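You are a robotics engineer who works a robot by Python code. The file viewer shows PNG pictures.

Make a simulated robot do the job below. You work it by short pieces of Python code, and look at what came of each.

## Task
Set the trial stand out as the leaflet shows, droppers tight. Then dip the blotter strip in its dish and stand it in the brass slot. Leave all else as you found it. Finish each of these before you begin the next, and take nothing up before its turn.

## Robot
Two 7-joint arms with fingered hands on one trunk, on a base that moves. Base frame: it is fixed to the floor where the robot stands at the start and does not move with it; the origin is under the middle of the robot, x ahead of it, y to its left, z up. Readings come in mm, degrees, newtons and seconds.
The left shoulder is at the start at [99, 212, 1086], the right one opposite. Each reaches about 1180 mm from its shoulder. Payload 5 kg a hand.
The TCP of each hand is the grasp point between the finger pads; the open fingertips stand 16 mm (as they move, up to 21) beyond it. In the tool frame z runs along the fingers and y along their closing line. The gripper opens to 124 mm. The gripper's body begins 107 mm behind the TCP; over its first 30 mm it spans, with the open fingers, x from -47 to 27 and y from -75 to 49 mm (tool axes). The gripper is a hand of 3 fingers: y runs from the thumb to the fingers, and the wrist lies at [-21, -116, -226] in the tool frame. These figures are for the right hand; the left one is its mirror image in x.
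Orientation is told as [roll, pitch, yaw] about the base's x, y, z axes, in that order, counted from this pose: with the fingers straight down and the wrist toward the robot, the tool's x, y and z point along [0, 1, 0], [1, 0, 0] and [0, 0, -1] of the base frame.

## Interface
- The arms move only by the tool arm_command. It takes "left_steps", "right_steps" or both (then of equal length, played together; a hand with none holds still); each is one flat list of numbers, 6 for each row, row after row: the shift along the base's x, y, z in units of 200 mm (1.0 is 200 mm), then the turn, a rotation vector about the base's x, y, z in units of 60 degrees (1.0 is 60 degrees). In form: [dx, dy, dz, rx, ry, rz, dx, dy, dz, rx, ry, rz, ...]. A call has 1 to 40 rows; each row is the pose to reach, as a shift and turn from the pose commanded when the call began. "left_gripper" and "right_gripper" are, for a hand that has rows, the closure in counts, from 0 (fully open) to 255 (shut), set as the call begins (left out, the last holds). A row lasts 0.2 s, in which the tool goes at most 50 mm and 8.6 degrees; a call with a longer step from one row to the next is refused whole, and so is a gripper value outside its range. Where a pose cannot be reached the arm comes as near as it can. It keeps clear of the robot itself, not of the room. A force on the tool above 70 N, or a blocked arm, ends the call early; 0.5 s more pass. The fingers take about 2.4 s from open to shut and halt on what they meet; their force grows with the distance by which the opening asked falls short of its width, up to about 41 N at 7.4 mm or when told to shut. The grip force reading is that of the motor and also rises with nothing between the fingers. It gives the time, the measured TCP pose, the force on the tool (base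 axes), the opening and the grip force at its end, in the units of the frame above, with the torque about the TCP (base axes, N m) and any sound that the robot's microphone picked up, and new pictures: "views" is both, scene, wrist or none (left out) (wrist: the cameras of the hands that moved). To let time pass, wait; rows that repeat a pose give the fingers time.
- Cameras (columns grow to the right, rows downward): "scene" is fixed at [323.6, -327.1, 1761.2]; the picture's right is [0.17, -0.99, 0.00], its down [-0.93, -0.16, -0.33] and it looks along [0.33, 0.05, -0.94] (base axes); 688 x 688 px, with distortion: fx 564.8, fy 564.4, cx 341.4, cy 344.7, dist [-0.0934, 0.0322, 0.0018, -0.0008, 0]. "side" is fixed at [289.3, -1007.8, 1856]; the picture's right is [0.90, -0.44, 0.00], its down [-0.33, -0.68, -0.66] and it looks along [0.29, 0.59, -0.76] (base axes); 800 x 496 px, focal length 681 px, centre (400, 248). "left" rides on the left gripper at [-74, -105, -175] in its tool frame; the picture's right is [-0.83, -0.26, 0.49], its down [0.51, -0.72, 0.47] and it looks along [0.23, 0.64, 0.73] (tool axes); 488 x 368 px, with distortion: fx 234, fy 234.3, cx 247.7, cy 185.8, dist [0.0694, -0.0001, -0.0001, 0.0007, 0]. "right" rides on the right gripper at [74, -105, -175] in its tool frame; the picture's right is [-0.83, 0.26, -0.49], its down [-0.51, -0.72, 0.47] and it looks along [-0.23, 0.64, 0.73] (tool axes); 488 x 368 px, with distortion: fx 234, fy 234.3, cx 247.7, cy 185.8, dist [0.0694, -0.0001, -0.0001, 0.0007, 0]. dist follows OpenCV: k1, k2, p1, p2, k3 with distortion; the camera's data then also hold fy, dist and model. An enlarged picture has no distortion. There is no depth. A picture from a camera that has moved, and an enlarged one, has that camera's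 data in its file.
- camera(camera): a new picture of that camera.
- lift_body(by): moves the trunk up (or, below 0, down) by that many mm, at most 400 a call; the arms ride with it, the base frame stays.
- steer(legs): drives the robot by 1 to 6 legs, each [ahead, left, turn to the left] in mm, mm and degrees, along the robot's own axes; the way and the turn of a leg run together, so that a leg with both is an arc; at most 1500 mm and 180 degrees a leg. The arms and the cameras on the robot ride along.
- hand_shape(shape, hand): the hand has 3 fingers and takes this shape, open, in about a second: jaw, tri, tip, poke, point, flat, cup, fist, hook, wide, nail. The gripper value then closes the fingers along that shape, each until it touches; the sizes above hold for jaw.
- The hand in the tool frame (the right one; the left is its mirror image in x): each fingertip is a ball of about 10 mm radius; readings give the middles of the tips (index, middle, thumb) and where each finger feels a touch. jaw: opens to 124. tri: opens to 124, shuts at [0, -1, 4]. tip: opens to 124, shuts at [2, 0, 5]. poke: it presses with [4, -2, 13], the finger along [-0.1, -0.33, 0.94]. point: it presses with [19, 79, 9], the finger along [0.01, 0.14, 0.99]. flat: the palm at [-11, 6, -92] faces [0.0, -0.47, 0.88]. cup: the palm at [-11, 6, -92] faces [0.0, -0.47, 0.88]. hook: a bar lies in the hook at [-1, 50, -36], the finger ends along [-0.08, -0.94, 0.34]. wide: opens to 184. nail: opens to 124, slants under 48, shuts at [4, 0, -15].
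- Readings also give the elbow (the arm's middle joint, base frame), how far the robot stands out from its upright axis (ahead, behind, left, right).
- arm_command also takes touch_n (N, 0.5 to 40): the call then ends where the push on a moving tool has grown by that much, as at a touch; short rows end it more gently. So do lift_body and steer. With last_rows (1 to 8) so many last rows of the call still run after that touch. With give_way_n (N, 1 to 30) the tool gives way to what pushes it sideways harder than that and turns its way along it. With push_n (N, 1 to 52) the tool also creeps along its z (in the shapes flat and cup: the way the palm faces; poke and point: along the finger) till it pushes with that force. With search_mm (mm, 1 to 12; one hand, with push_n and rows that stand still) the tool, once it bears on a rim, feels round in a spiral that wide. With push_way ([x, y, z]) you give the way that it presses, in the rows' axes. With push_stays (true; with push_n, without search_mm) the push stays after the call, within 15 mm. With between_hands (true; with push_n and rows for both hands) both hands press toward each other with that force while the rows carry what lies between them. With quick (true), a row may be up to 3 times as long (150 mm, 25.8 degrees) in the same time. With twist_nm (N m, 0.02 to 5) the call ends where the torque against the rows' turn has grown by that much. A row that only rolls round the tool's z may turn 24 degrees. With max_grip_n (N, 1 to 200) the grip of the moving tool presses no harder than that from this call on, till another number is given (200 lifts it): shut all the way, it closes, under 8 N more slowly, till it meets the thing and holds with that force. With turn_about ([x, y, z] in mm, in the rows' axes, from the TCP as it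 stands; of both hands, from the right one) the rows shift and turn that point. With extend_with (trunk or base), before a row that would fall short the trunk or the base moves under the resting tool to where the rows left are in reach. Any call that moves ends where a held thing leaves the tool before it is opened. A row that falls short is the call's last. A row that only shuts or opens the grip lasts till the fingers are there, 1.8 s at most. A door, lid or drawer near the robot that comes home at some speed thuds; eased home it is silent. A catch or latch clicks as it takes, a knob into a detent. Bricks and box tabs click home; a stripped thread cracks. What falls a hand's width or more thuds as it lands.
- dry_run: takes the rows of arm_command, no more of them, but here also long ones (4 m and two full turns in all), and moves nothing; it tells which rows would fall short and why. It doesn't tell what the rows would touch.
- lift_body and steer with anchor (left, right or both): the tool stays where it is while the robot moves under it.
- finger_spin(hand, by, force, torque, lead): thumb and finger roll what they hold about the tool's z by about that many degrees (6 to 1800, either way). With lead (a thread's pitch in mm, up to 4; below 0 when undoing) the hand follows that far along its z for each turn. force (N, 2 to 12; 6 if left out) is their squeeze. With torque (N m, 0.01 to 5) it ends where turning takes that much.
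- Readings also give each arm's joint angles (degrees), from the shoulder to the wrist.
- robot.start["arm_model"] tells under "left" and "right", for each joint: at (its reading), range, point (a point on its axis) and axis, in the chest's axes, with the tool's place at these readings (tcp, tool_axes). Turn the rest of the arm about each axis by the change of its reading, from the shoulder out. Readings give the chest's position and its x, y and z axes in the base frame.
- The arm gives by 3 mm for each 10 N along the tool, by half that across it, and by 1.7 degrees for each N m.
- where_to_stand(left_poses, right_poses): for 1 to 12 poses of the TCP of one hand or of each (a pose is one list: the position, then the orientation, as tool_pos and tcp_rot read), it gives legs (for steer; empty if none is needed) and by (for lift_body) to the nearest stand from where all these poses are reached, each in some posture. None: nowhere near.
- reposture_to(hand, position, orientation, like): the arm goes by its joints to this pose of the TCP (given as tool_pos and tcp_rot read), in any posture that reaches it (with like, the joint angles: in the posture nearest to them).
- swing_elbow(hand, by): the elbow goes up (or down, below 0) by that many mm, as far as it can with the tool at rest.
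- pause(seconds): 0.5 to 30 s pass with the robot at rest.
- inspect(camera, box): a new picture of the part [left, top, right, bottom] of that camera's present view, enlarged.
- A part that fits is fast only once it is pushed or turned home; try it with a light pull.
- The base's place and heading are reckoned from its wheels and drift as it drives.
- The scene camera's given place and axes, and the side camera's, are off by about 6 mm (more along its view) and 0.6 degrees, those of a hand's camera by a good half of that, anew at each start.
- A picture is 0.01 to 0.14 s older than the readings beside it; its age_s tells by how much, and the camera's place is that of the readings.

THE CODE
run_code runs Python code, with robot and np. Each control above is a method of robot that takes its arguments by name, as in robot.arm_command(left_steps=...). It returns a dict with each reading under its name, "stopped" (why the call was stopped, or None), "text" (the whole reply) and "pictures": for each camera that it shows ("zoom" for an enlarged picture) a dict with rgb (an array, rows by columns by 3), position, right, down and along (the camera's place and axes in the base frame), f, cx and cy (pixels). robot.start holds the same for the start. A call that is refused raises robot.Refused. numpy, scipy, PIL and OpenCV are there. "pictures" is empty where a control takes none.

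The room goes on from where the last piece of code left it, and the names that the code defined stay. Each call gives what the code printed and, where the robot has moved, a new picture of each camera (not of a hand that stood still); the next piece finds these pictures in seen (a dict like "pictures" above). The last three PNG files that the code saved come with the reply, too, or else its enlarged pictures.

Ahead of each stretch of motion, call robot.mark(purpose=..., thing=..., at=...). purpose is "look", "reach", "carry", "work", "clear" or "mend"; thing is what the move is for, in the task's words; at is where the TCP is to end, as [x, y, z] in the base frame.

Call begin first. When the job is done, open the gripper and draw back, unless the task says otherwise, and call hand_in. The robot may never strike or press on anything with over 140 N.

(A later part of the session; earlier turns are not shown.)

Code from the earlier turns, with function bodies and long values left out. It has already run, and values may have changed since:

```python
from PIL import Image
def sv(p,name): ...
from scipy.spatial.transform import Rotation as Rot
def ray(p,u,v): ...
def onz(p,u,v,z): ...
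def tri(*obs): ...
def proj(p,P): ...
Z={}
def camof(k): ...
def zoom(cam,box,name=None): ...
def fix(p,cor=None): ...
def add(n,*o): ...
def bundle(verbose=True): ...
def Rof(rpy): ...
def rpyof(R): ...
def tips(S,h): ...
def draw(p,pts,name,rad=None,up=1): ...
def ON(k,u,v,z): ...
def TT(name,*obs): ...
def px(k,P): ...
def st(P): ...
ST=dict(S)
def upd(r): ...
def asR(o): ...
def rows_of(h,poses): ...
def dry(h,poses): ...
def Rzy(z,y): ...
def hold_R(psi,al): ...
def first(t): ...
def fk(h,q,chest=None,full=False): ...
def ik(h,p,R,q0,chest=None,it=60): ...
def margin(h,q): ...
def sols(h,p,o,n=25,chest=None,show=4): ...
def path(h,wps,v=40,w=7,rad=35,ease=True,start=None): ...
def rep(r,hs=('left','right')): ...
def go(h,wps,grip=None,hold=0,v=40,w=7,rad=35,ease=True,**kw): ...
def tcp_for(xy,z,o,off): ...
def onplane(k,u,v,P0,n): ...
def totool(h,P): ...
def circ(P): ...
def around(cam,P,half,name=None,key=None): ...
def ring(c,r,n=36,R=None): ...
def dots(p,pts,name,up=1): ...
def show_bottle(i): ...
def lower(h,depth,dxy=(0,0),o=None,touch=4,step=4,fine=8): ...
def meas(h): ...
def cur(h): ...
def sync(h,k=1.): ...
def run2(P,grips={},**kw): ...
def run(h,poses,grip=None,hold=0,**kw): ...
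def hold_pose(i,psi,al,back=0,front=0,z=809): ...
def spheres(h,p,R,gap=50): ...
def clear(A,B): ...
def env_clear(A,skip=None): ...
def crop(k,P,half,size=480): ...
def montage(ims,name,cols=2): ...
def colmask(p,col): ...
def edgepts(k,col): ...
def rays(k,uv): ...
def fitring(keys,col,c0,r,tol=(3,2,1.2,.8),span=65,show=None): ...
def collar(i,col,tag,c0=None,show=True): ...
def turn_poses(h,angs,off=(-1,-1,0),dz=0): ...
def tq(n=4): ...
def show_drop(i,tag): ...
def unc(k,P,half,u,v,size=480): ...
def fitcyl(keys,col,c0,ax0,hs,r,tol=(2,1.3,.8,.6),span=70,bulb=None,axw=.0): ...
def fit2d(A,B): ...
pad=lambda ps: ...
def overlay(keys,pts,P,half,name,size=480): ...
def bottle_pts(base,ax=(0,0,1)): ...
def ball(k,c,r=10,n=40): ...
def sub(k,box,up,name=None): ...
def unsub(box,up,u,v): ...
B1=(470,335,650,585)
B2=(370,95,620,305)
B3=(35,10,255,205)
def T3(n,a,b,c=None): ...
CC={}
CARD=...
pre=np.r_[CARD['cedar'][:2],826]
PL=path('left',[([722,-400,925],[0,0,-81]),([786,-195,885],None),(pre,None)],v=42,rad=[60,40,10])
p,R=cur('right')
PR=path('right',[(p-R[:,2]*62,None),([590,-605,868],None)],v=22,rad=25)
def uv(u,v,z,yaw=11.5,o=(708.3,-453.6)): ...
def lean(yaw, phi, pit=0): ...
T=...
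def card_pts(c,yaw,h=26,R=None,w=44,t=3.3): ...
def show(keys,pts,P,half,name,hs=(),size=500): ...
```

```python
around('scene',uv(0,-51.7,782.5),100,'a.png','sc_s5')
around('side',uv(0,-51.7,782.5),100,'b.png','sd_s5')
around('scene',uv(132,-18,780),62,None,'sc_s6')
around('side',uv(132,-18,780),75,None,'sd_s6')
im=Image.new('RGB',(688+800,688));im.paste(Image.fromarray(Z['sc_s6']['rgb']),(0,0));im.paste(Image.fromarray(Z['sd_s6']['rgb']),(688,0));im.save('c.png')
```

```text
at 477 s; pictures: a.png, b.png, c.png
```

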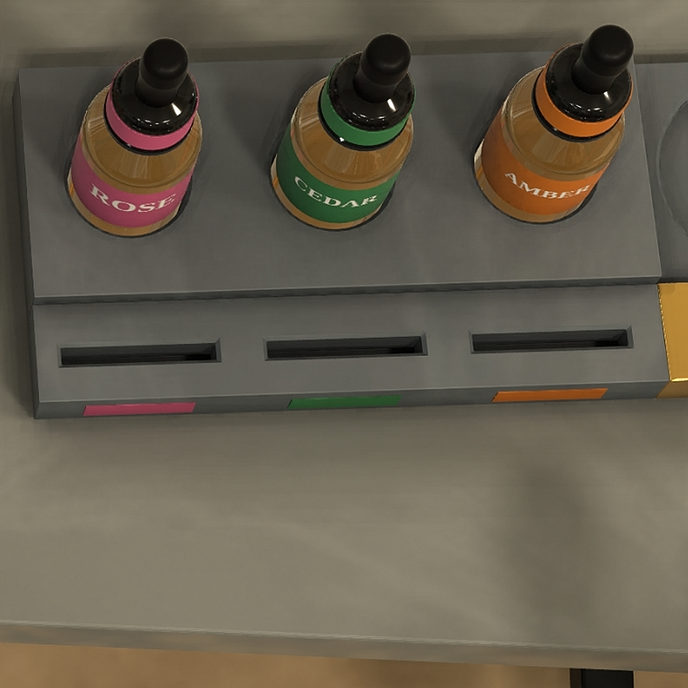

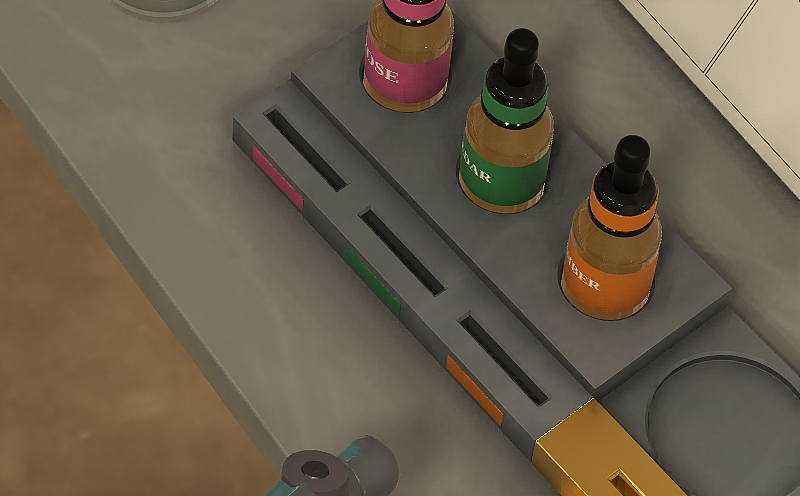

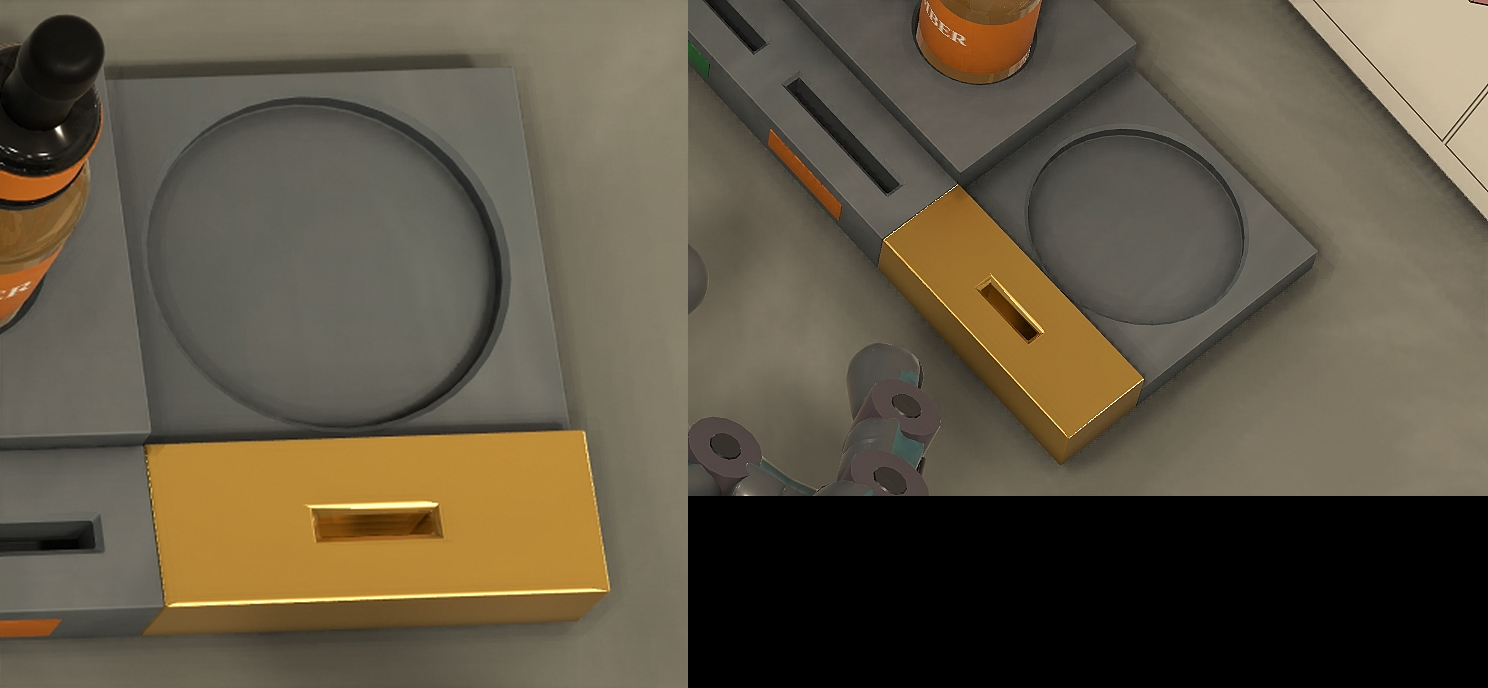

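```python
S={}
for n,cs,ds in [('s1',[(57,368),(222,363),(220,338),(57,343)],[(261,113),(336,193),(350,184),(275,104)]),
                ('s2',[(265,362),(428,356),(425,332),(263,337)],[(356,213),(434,297),(448,288),(370,204)]),
                ('s3',[(472,354),(635,349),(631,325),(469,330)],[(456,320),(537,407),(552,398),(470,311)])]:
    S[n]=np.array([TT(n,('sc_s5',*a),('sd_s5',*b)) for a,b in zip(cs,ds)])
S['bs']=np.array([TT('bs',('sc_s6',*a),('sd_s6',b[0]-688,b[1])) for a,b in zip([(311,545),(445,540),(439,501),(305,505)],[(974,288),(1028,345),(1045,332),(991,275)])])
S['br']=np.array([TT('br',('sc_s6',*a),('sd_s6',b[0]-688,b[1])) for a,b in zip([(165,606),(610,590),(585,431),(145,445)],[(885,240),(1068,438),(1144,378),(958,184)])])
S['pl']=TT('plate BR',('sc_s6',515,68),('sd_s6',1316-688,251))
S['hb']=TT('high FR',('sc_s6',149,431),('sd_s6',959-688,171))
C={n:S[n].mean(0) for n in ['s1','s2','s3','bs']};print(C)
d=C['bs']-C['s1'];YS=np.degrees(np.arctan2(d[0],-d[1]));print(YS,np.linalg.norm(d))
a=np.radians(YS);O=C['s2'][:2]+51.7*np.array([np.cos(a),np.sin(a)]);print(O)
def uv(u,v,z): 
    a=np.radians(YS);return np.array([O[0]+v*np.cos(a)+u*np.sin(a),O[1]+v*np.sin(a)-u*np.cos(a),z])
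def touv(P):
    a=np.radians(YS);d=np.array(P)[...,:2]-O;return np.stack([d@[np.sin(a),-np.cos(a)],d@[np.cos(a),np.sin(a)],np.array(P)[...,2]],-1)
for n in S: print(n,touv(S[n]).round(1).tolist())
```

```text
s1 [ 637.  -382.1  781.5] [0. 0.]
s1 [ 646.6 -429.2  781.9] [0. 0.]
s1 [ 653.9 -427.7  781.7] [0.2 0.2]
s1 [ 644.1 -381.   782.1] [0.2 0.2]
s2 [ 648.8 -441.4  782.9] [0.2 0.2]
s2 [ 658.5 -487.8  782.8] [0.1 0.1]
s2 [ 665.8 -486.3  782.1] [0.1 0.1]
s2 [ 656.2 -439.9  782.6] [0. 0.]
s3 [ 661.3 -500.4  782.8] [0. 0.]
s3 [ 670.3 -546.7  783.8] [0. 0.]
s3 [ 677.9 -545.3  782.4] [0.1 0.1]
s3 [ 668.5 -498.9  782.1] [0.1 0.1]
bs [ 679.1 -582.5  781.5] [0.3 0.3]
bs [ 683.3 -605.2  783.1] [0.2 0.2]
bs [ 690.1 -603.7  782.9] [0.1 0.1]
bs [ 686.1 -581.   781.3] [0. 0.]
br [ 663.6 -558.2  781.6] [0.3 0.3]
br [ 678.8 -634.2  782.9] [0. 0.]
br [ 707.6 -628.2  783.3] [0.2 0.2]
br [ 692.  -552.1  782.6] [0. 0.]
plate BR [ 777.6 -613.7  776.8] [0.1 0.1]
high FR [ 692.3 -551.2  788.8] [0.1 0.1]
{'s1': array([ 645.4, -405. ,  781.8]), 's2': array([ 657.3, -463.9,  782.6]), 's3': array([ 669.5, -522.8,  782.8]), 'bs': array([ 684.6, -593.1,  782.2])}
11.783552761336058 192.1510651188923
[ 707.9 -453.3]
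s1 [[-84.2, -54.9, 781.5], [-36.2, -55.2, 781.9], [-36.1, -47.7, 781.7], [-83.8, -47.7, 782.1]]
s2 [[-23.8, -55.4, 782.9], [23.7, -55.4, 782.8], [23.7, -48.0, 782.1], [-23.7, -47.9, 782.6]]
s3 [[36.6, -55.3, 782.8], [83.8, -55.9, 783.8], [83.9, -48.1, 782.4], [36.6, -47.9, 782.1]]
bs [[120.6, -54.6, 781.5], [143.6, -55.1, 783.1], [143.6, -48.1, 782.9], [120.5, -47.5, 781.3]]
br [[93.6, -64.8, 781.6], [171.1, -65.4, 782.9], [171.1, -36.0, 783.3], [93.5, -35.7, 782.6]]
pl [171.2, 35.4, 776.8]
hb [92.6, -35.3, 788.8]
at 477 s; pictures: none, as the robot has not moved
```

```python
p,R=cur('left');tg=np.array([788.2,-186.8,799.8])
robot.mark(purpose='reach',thing='CEDAR card',at=[float(x) for x in tg])
r=go('left',[(tg+[0,0,12],None),(tg,None)],grip=143,v=10,rad=8)
r=run('left',[cur('left')],grip=255,hold=1,max_grip_n=10)
around('side',[788,-189,800],60,None,'sd_c2');around('scene',[788,-189,800],60,None,'sc_c2');around('left',[788,-189,800],55,None,'l_c2')
show(['sc_c2','sd_c2','l_c2'],card_pts(CARD['cedar'],7),[788,-189,797],46,'c.png',['left'])
print(tips(ST,'left'))
```

```text
t 478.5 stopped: None
left [788.2, -187.6, 801.0] [-0.3, 0.1, -80.6] F [-0.9, 0.2, 0.5] T [0.01, -0.03, 0.01] gap 55.5 gf 0.1 
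   tips [[-0.1, 37.7, 4.5], [12.3, -4.6, -56.5], [-0.2, -37.9, 3.9]] q [116.8, 15.7, -86.1, 79.3, 94.5, -55.0, -21.5]
  > left joints allow a turn about the tool's z of: [130.0, -200.0]
   est left [ 788.2 -187.   800.2]
t 480.1 stopped: None
left [788.4, -187.3, 801.0] [-0.2, 0.1, -80.6] F [-0.4, 0.2, 0.0] T [0.02, 0.02, 0.0] gap 40.9 gf 10.2 
   tips [[-0.4, 27.1, 4.7], [12.9, -4.5, -60.4], [0.6, -30.9, 2.3]] q [116.8, 15.8, -86.1, 79.3, 94.5, -55.1, -21.5]
  > left_mean force: [0.06, 0.09, 0.1]
  > left_touch: [[-0.8, 21.4, 4.3], -, [-0.6, -22.5, 3.9]]
  > right_mean force: [0.17, -0.04, 0.1]
  > left joints allow a turn about the tool's z of: [130.0, -200.0]
   est left [ 788.3 -187.1  800.4]
[[ 792.4 -214.1  796.3]
 [ 800.6 -180.8  861.4]
 [ 783.9 -156.7  798.8]]
at 481 s; pictures: scene, left, side, c.png
```

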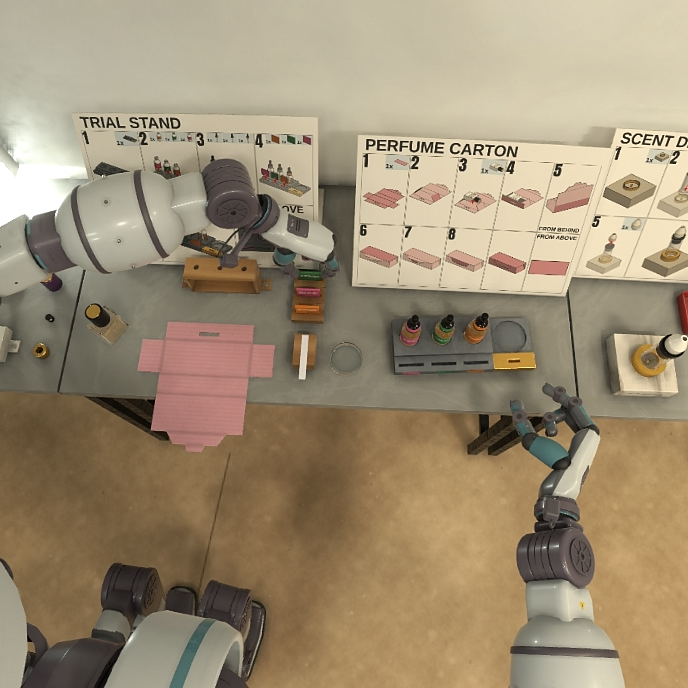

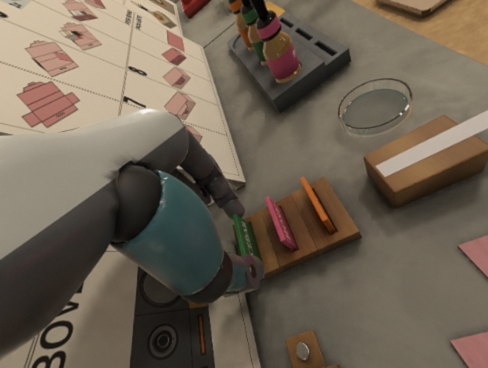

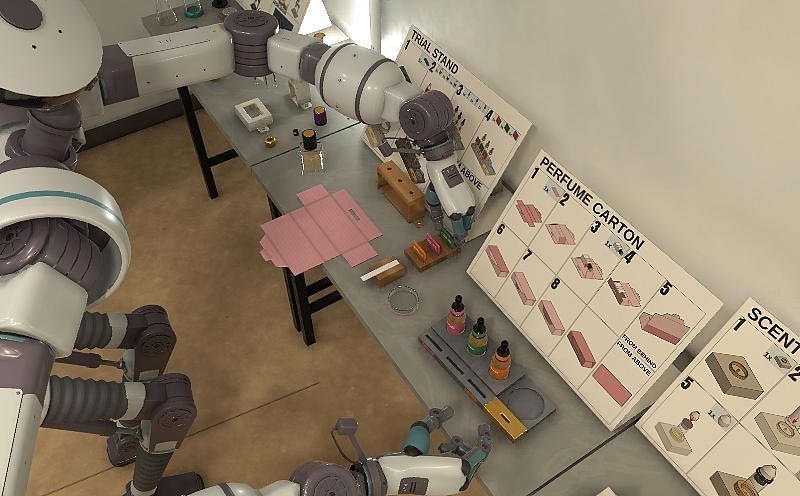

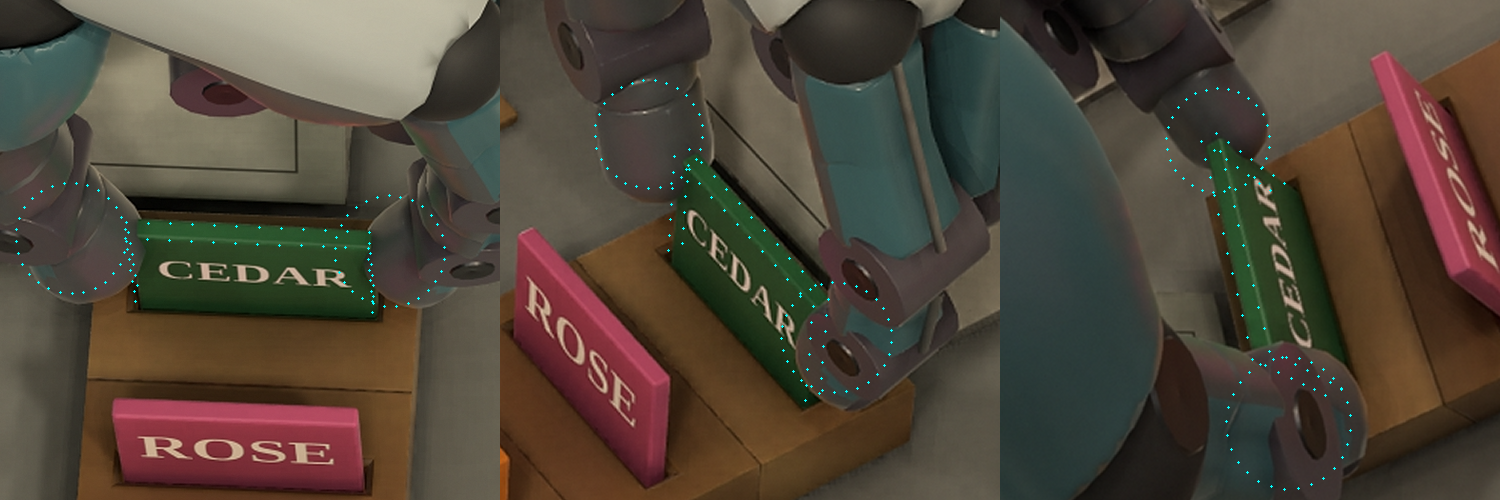

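```python
p,R=cur('left');off=p-np.r_[CARD['cedar'][:2]+[0.3,-0.6],803.2];print(off)
o2=Rot.from_euler('z',YS-7,degrees=True).as_matrix()@R
hov=uv(0,-51.5,826)+[0.2,1.6,0]
P=path('left',[(p+[0,0,16],None)],v=7,ease=False)
P+=path('left',[(p+[0,0,55],None),([655,-335,858],o2),(hov+[-4,0,24],None),(hov,None)],v=36,rad=[20,60,18,5],start=P[-1])
print(len(P),first(dry('left',P)['text']))
robot.mark(purpose='carry',thing='CEDAR card',at=[float(x) for x in hov-[0,0,22]])
r=run('left',P)
c=uv(0,-51.5,805)
for cam,k in [('side','sd_c3'),('scene','sc_c3'),('left','l_c3')]: around(cam,c,55,None,k)
def slot_pts(u,w=47.5,t=7.4,z=782.5,v=-51.6):
    return [uv(u+a,v+b,z) for a in np.linspace(-w/2,w/2,14) for b in (-t/2,t/2)]
show(['sc_c3','sd_c3','l_c3'],card_pts(uv(0,-51.5,828.8),YS,36)+slot_pts(0),c,46,'c.png')
```

```text
[ 0.2  2.4 -2.8]
16 every row is in reach
t 489.0 stopped: None
left [658.5, -462.2, 825.4] [0.0, -0.1, -76.1] F [0.2, 0.4, 0.5] T [0.03, 0.02, -0.01] gap 38.7 gf 10.1 
   tips [[-0.4, 27.1, 4.7], [13.3, -1.9, -72.4], [-0.8, -30.8, 4.9]] q [121.1, -10.6, -90.7, 71.9, 80.9, -52.0, 8.2]
  > left_touch: [[-0.6, 20.9, 5.2], -, [0.4, -23.4, 4.2]]
  > left joints allow a turn about the tool's z of: [50.0, -80.0]
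   est left [ 657.9 -462.2  825.8]
at 490 s; pictures: scene, left, side, c.png
```

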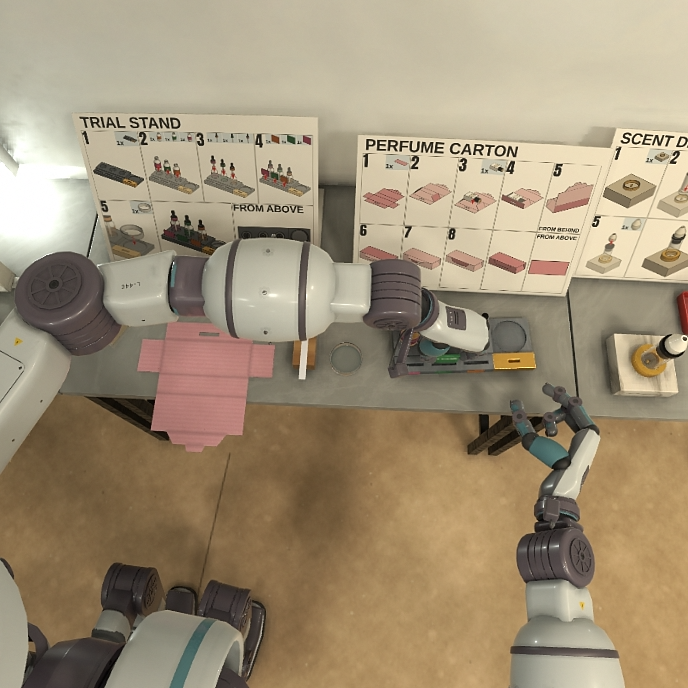

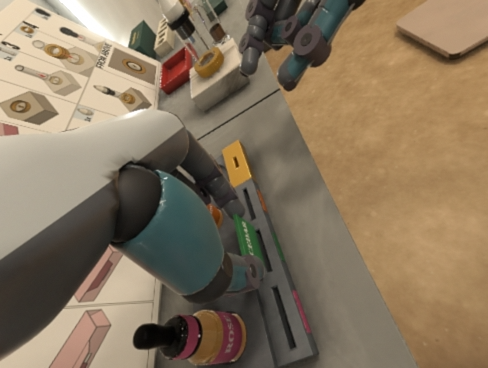

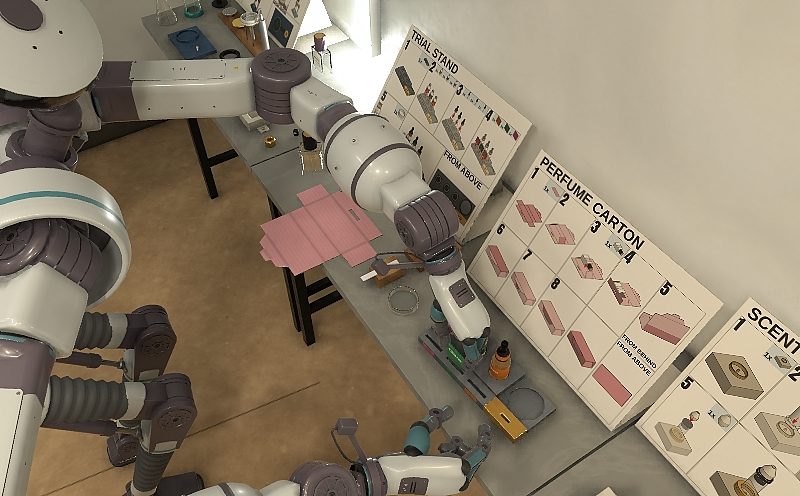

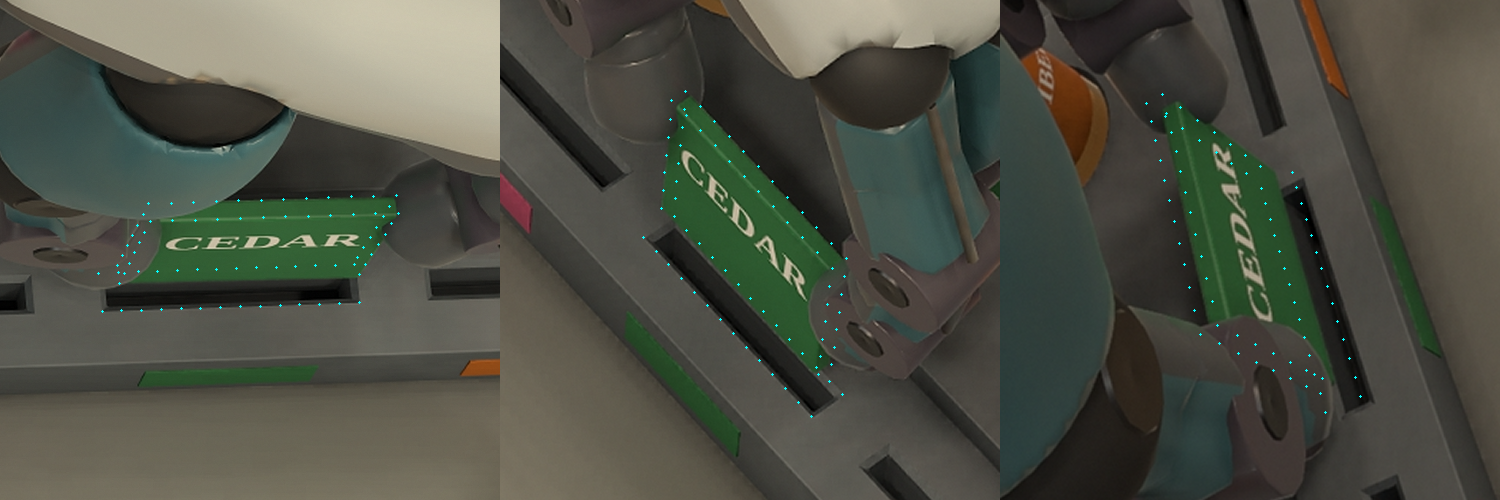

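```python
p,R=cur('left')
robot.mark(purpose='carry',thing='CEDAR card',at=[float(p[0]),float(p[1]),803.])
r=lower('left',26,dxy=(0,0.3),touch=2.5,step=4,fine=18)
c=uv(0,-51.5,795)
for cam,k in [('side','sd_c4'),('scene','sc_c4'),('left','l_c4')]: around(cam,c,55,None,k)
show(['sc_c4','sd_c4','l_c4'],card_pts(uv(0,-51.5,cur('left')[0][2]+2.8),YS,24)+slot_pts(0),c,46,'c.png')
```

```text
t 491.9 stopped: stopped in row 6 (left hand): the force on the tool changed by as much as was asked; the commanded pose now lies on the row's line, as far along as the tool got
left [657.4, -462.2, 813.8] [0.0, -0.1, -76.1] F [-1.2, 0.1, 1.8] T [-0.04, -0.01, -0.01] gap 38.7 gf 10.4 
   tips [[-0.4, 27.1, 4.7], [13.3, -1.9, -72.4], [-0.9, -30.4, 4.4]] q [120.2, -10.5, -91.0, 72.0, 80.0, -51.5, 8.4]
  > left_touch: [[-1.0, 21.2, 5.0], -, [-0.2, -22.5, 4.0]]
  > left joints allow a turn about the tool's z of: [50.0, -80.0]
  > stopped in row 6 (left hand): the force on the tool changed by as much as was asked; the commanded pose now lies on the row's line, as far along as the tool got
   est left [ 657.4 -462.2  813.8]
at 493 s; pictures: scene, left, side, c.png
```

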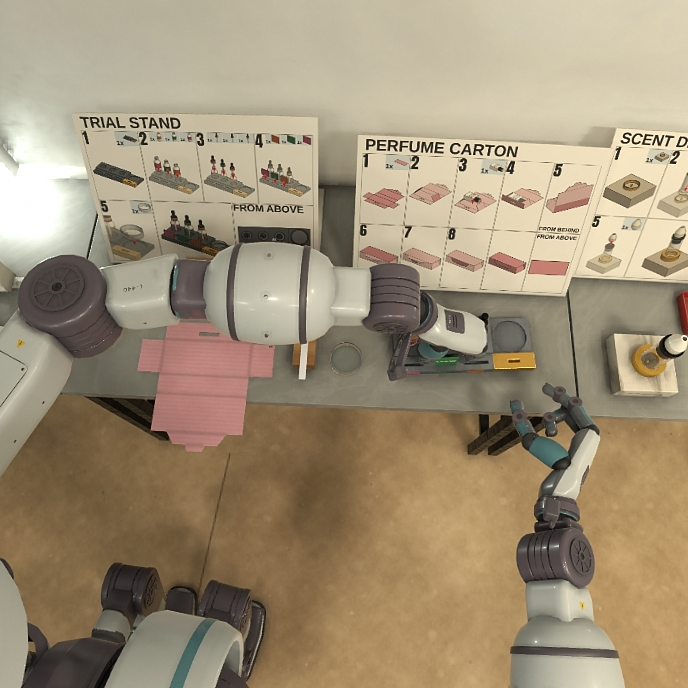

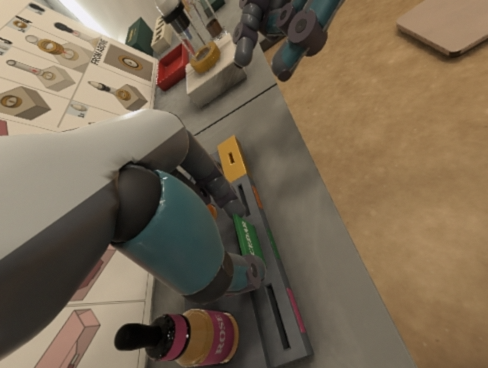

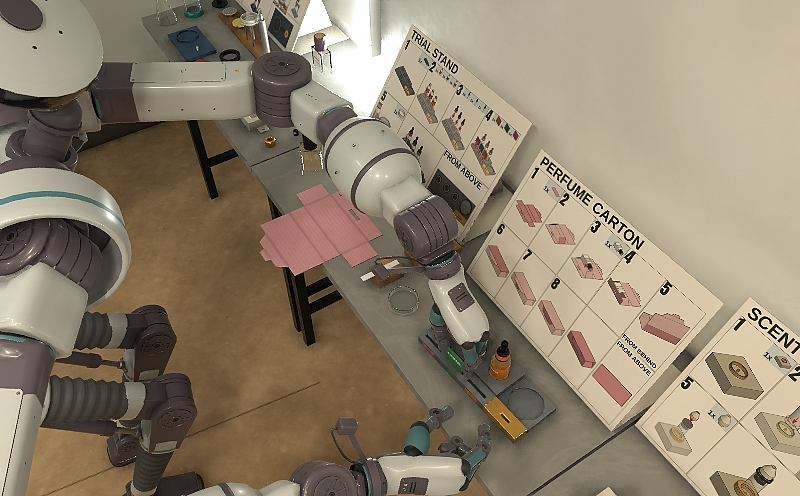

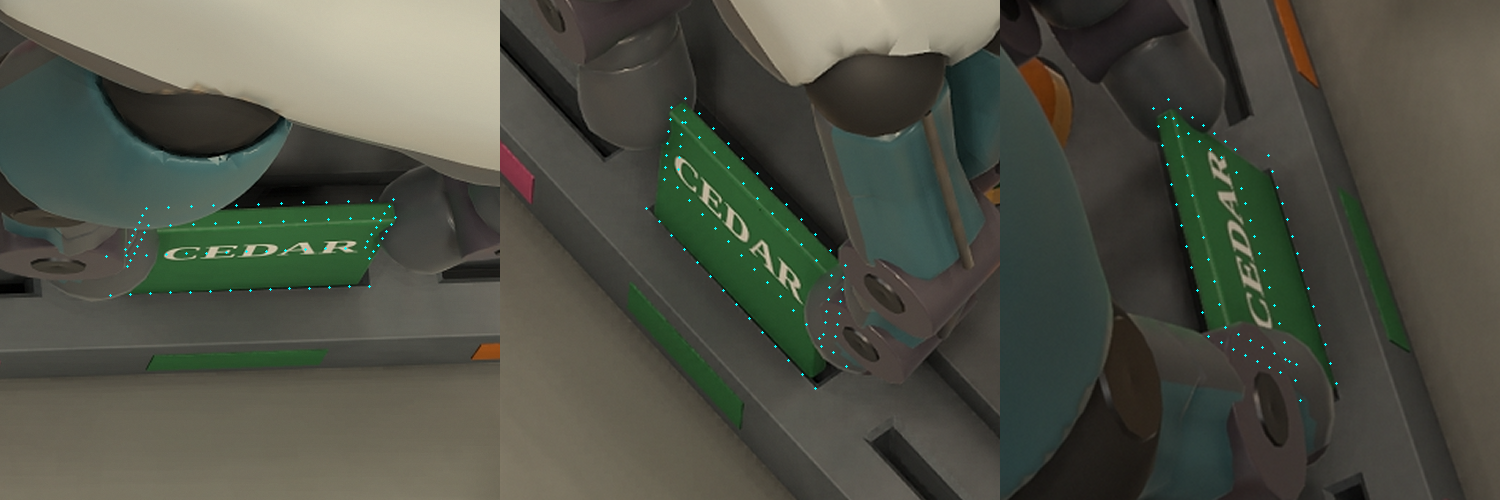

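```python
c=uv(0,-51.5,784)
for cam,k in [('side','sd_c5'),('scene','sc_c5'),('left','l_c5')]: around(cam,c,34,None,k)
montage([crop('sc_c5',c,30,750),crop('sd_c5',c,30,750)],'a.png')
montage([crop('l_c5',c,30,750)],'b.png',1)
r=upd(robot.pause(seconds=.5));print(r['left_wrist_force'],r.get('left_mean force'),r['left_torque'],r['left_tool_pos'])
```

```text
[-0.4, -0.1, 0.7] [0.34, -0.24, 1.3] [-0.05, 0.01, -0.01] [657.4, -462.3, 813.8]
at 500 s; pictures: scene, side, a.png, b.png
```

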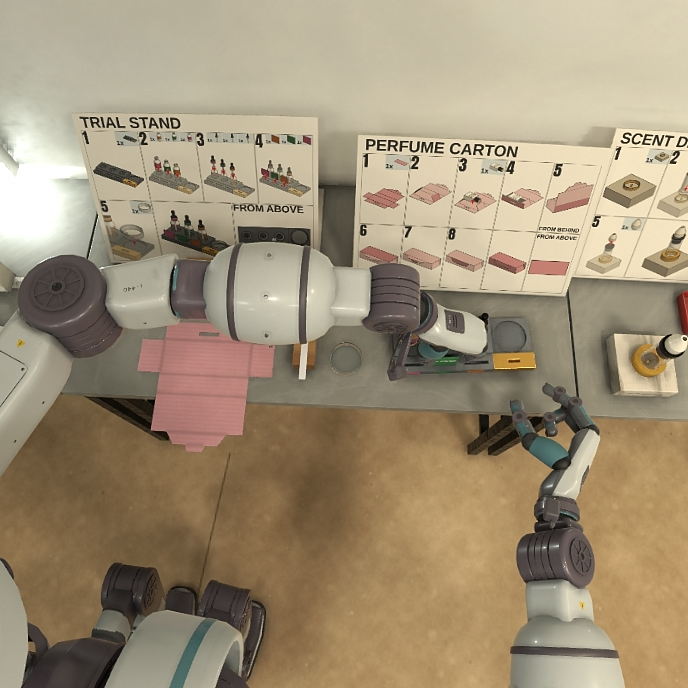

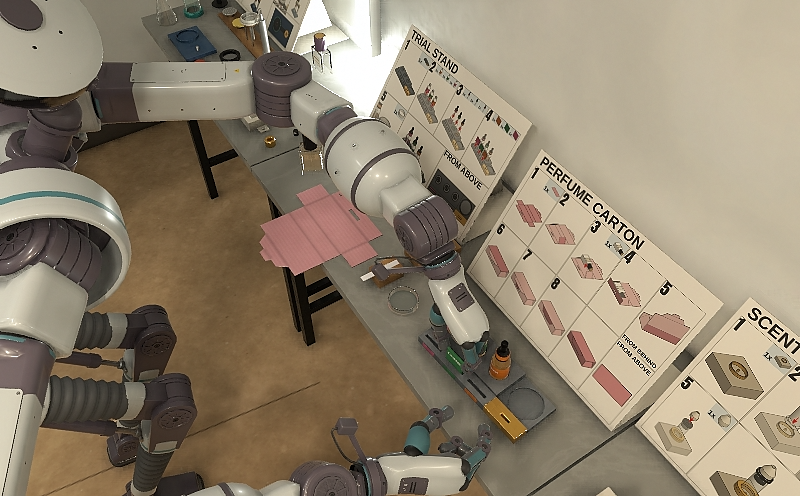

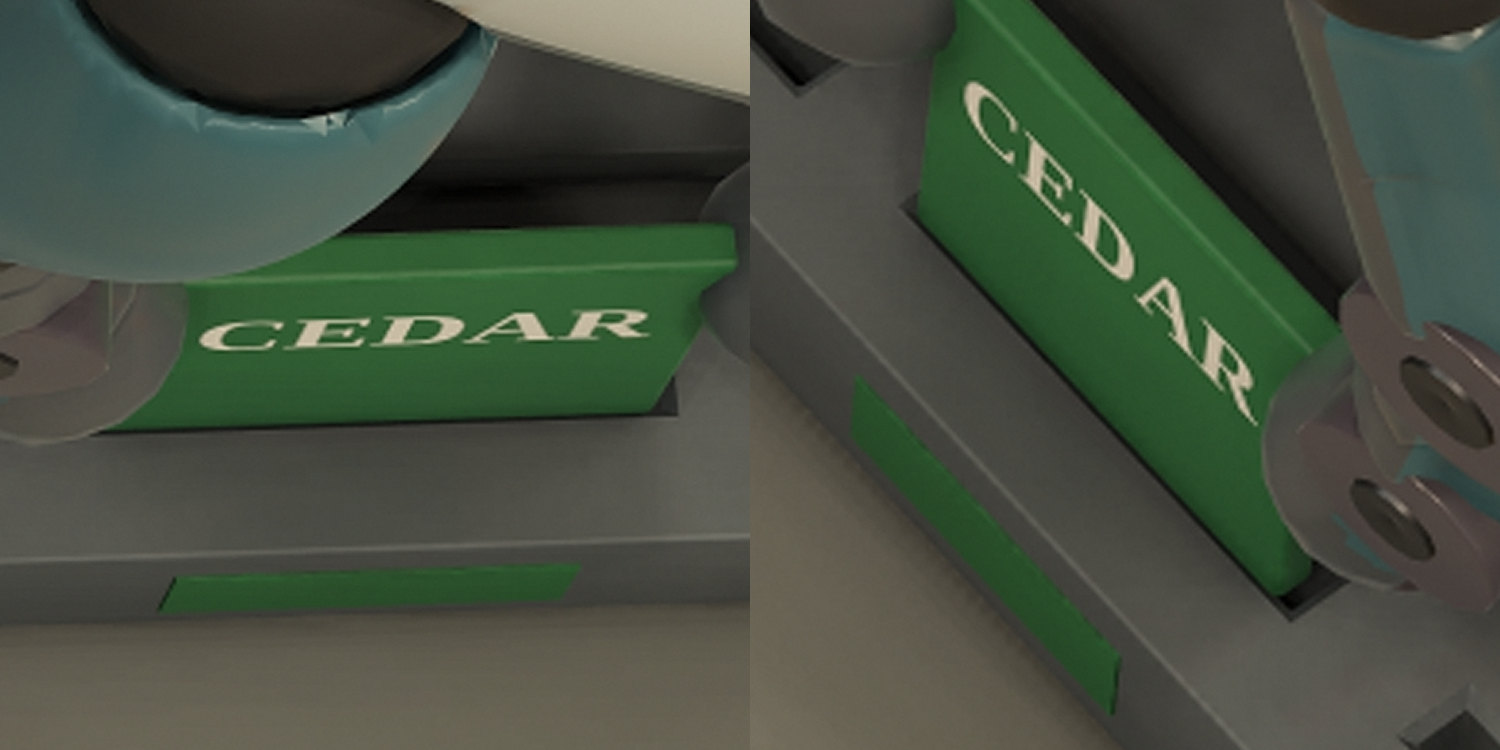

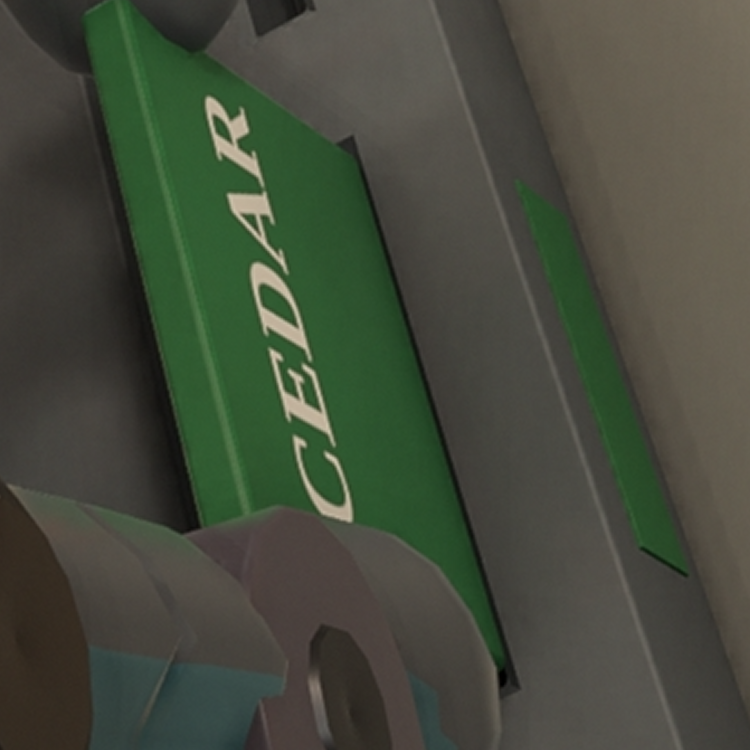

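```python
p,R=cur('left')
P=[(p+[0.7*min(1,d/2),0.15*min(1,d/2),-d],R) for d in np.arange(1.5,13.6,1.5)]
r=run('left',P,touch_n=4.5)
c=uv(0,-51.5,795)
for cam,k in [('side','sd_c4'),('scene','sc_c4'),('left','l_c4')]: around(cam,c,55,None,k)
show(['sc_c4','sd_c4','l_c4'],card_pts(uv(0,-51.5,cur('left')[0][2]+2.8),YS,24)+slot_pts(0),c,46,'c.png')
```

```text
t 505.5 stopped: stopped in row 4 (left hand): the force on the tool changed by as much as was asked; the commanded pose now lies on the row's line, as far along as the tool got
left [659.1, -461.8, 814.0] [0.0, -0.1, -76.1] F [0.1, -0.4, 1.9] T [-0.05, 0.0, -0.02] gap 38.7 gf 10.2 
   tips [[-0.4, 27.1, 4.7], [13.3, -1.9, -72.4], [-0.6, -31.1, 3.2]] q [120.0, -10.6, -90.9, 71.7, 80.0, -51.5, 8.1]
  > left_touch: [[-1.1, 21.4, 4.5], -, [-0.6, -23.3, 4.1]]
  > left joints allow a turn about the tool's z of: [50.0, -80.0]
  > stopped in row 4 (left hand): the force on the tool changed by as much as was asked; the commanded pose now lies on the row's line, as far along as the tool got
   est left [ 659.1 -461.8  814. ]
at 506 s; pictures: scene, side, c.png
```

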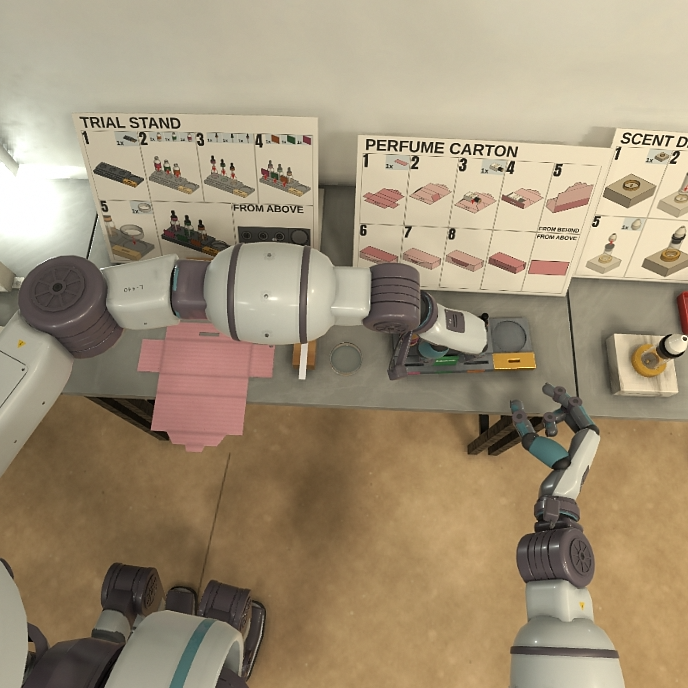

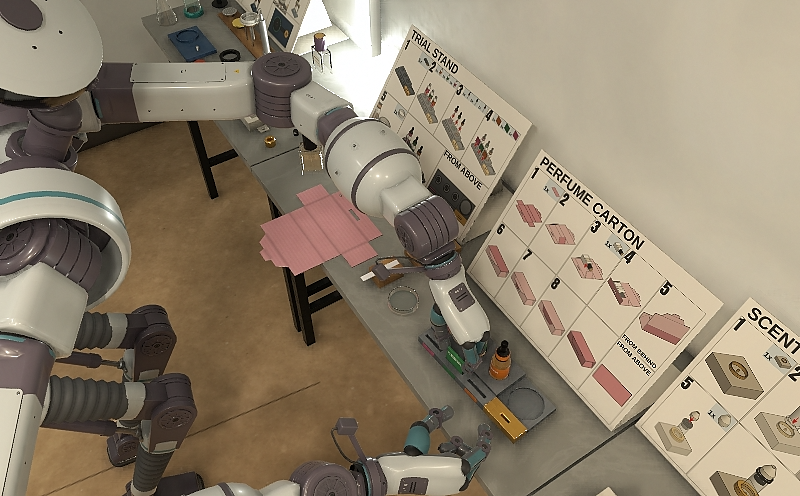

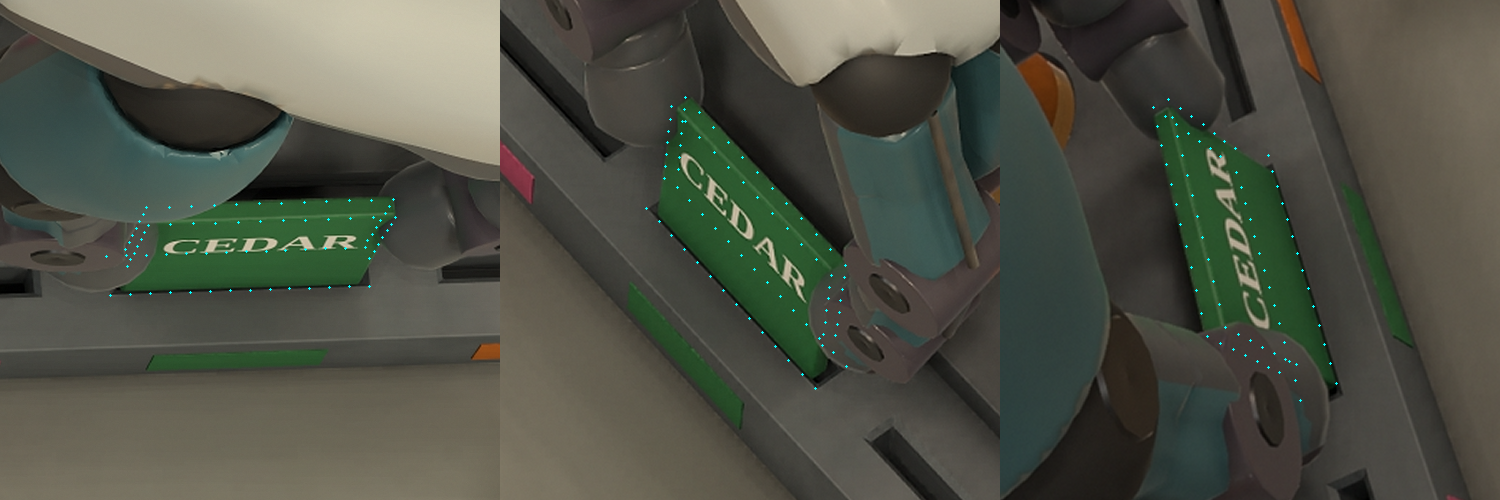

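```python
c=uv(0,-51.5,784)
for cam,k in [('side','sd_c6'),('scene','sc_c6'),('left','l_c6')]: around(cam,c,34,None,k)
def bright(im,g=0.6):
    a=np.asarray(im).astype(float)/255;return Image.fromarray((255*a**g).astype(np.uint8))
ims=[]
for u in (-22,22):
    for k in ['sc_c6','sd_c6','l_c6']: ims.append(bright(crop(k,uv(u,-52,783),9,480)))
montage(ims,'a.png',3)
ims=[]
for u in (-22,22):
    for k in ['sc_s5','sd_s5','l_c3']: ims.append(bright(crop(k,uv(u,-52,783),9,480)))
montage(ims,'b.png',3)
```

```text
at 511 s; pictures: a.png, b.png
```

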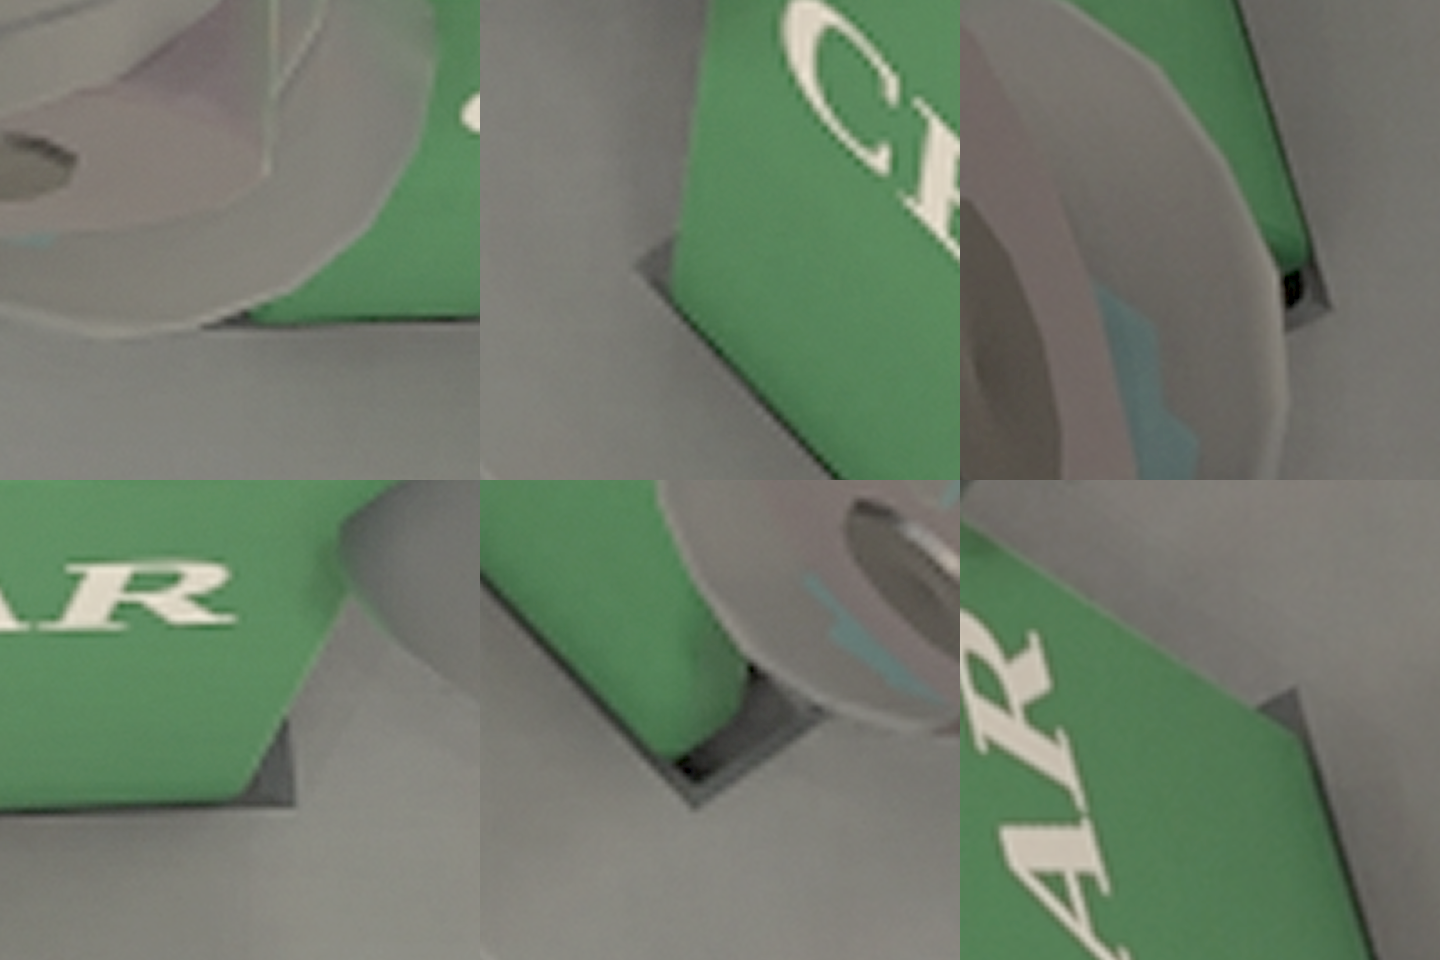

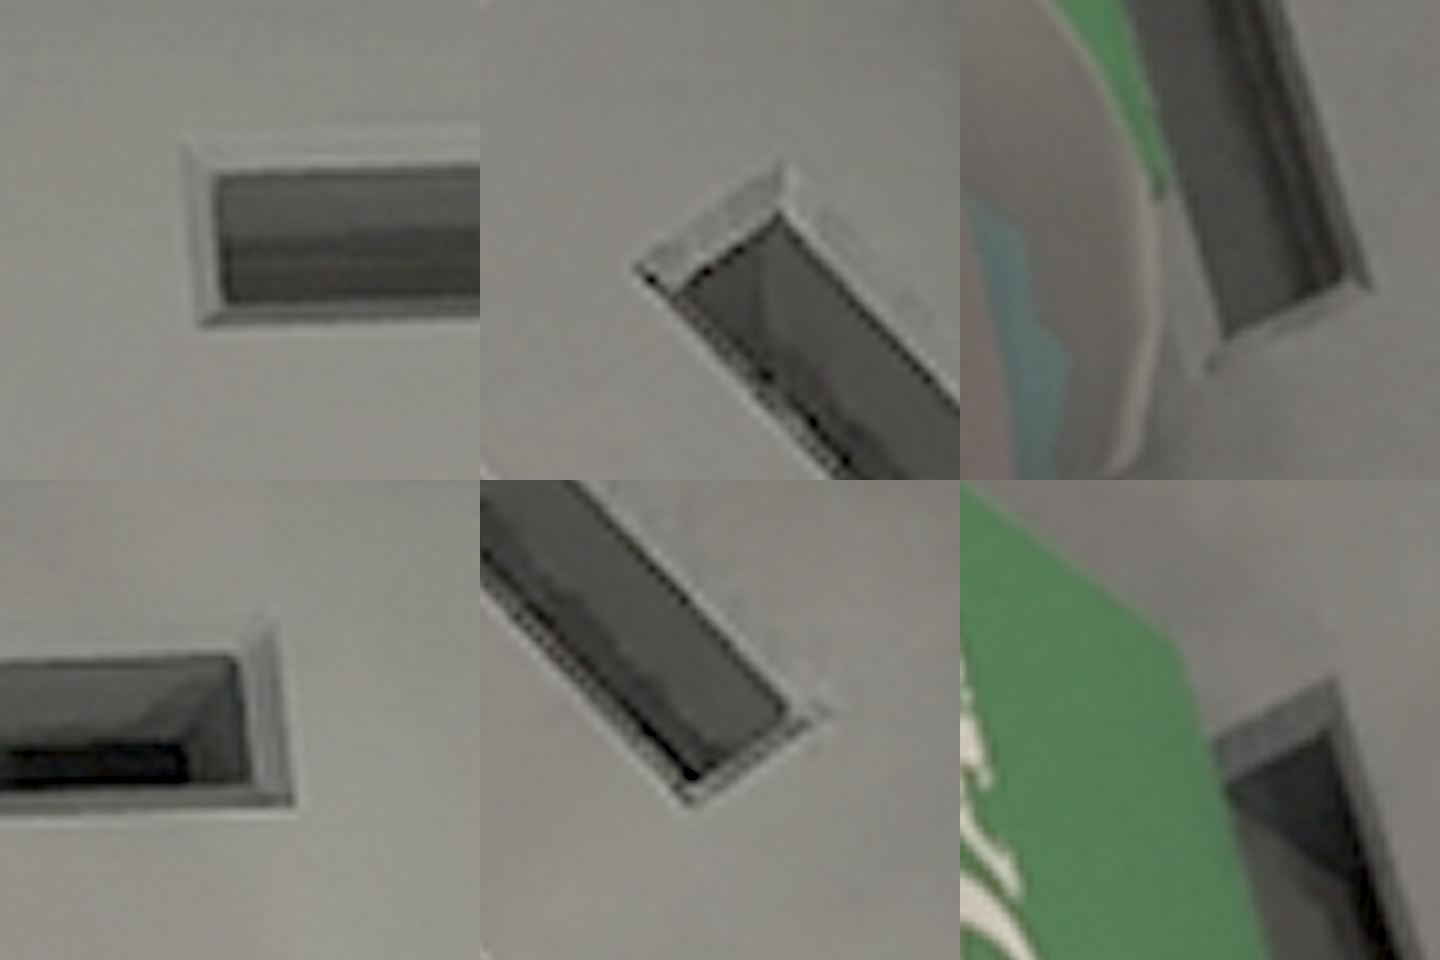

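```python
def uncrop(k,P,half,size,a,b):
    q=fix(Z[k]);u,v=proj(q,P);r=half*q['f']/np.linalg.norm(np.array(P)-q['position'])
    return (u-r+(a+.5)/size*2*r-.5, v-r+(b+.5)/size*2*r-.5)
def reltri(ref,ks,P,half,size,refpx,px):
    obs=[]
    for k,a,b in zip(ks,refpx,px):
        ra=np.array(uncrop(k,P,half,size,*a));pb=np.array(uncrop(k,P,half,size,*b));obs.append((fix(Z[k]),*(pb-ra+proj(fix(Z[k]),ref))))
    X,e=tri(*obs);return touv(X).round(2),e
ks=['sc_c6','sd_c6','l_c6']
print(reltri(uv(-23.75,-55.3,782.5),ks,uv(-22,-52,783),9,480,[(200,329),(155,267),(372,310)],[(247,322),(192,300),(348,262)]))
print(reltri(uv(23.75,-55.3,782.5),ks,uv(22,-52,783),9,480,[(295,326),(215,328),(337,208)],[(240,315),(185,285),(345,263)]))
ks=['sc_s5','sd_s5','l_c3']
print('inner',reltri(uv(-23.75,-55.3,782.5),ks,uv(-22,-52,783),9,480,[(200,329),(155,267),(412,292)],[(226,306),(192,292),(386,276)]))
print('inner back',reltri(uv(-23.75,-55.3,782.5),ks,uv(-22,-52,783),9,480,[(200,329),(155,267),(412,292)],[(215,176),(300,212),(265,340)]))
print('inner',reltri(uv(23.75,-55.3,782.5),ks,uv(22,-52,783),9,480,[(295,326),(215,328),(377,198)],[(253,305),(214,304),(368,254)]))
print('inner back',reltri(uv(23.75,-55.3,782.5),ks,uv(22,-52,783),9,480,[(295,326),(215,328),(377,198)],[(238,174),(308,236),(267,310)]))
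```

```text
(array([-21.9, -55. , 782.5]), array([0.1, 0.1, 0.1]))
(array([ 21.7, -54.9, 782.3]), array([0.2, 0.1, 0.1]))
inner (array([-22.5, -54.3, 781.5]), array([0.1, 0.2, 0.1]))
inner back (array([-22.7, -49.1, 781.6]), array([0.1, 0. , 0.1]))
inner (array([ 22.5, -54. , 781.3]), array([0.1, 0.1, 0.1]))
inner back (array([ 22.4, -49.3, 781.3]), array([0.3, 0.2, 0.1]))
at 511 s; pictures: none, as the robot has not moved
```

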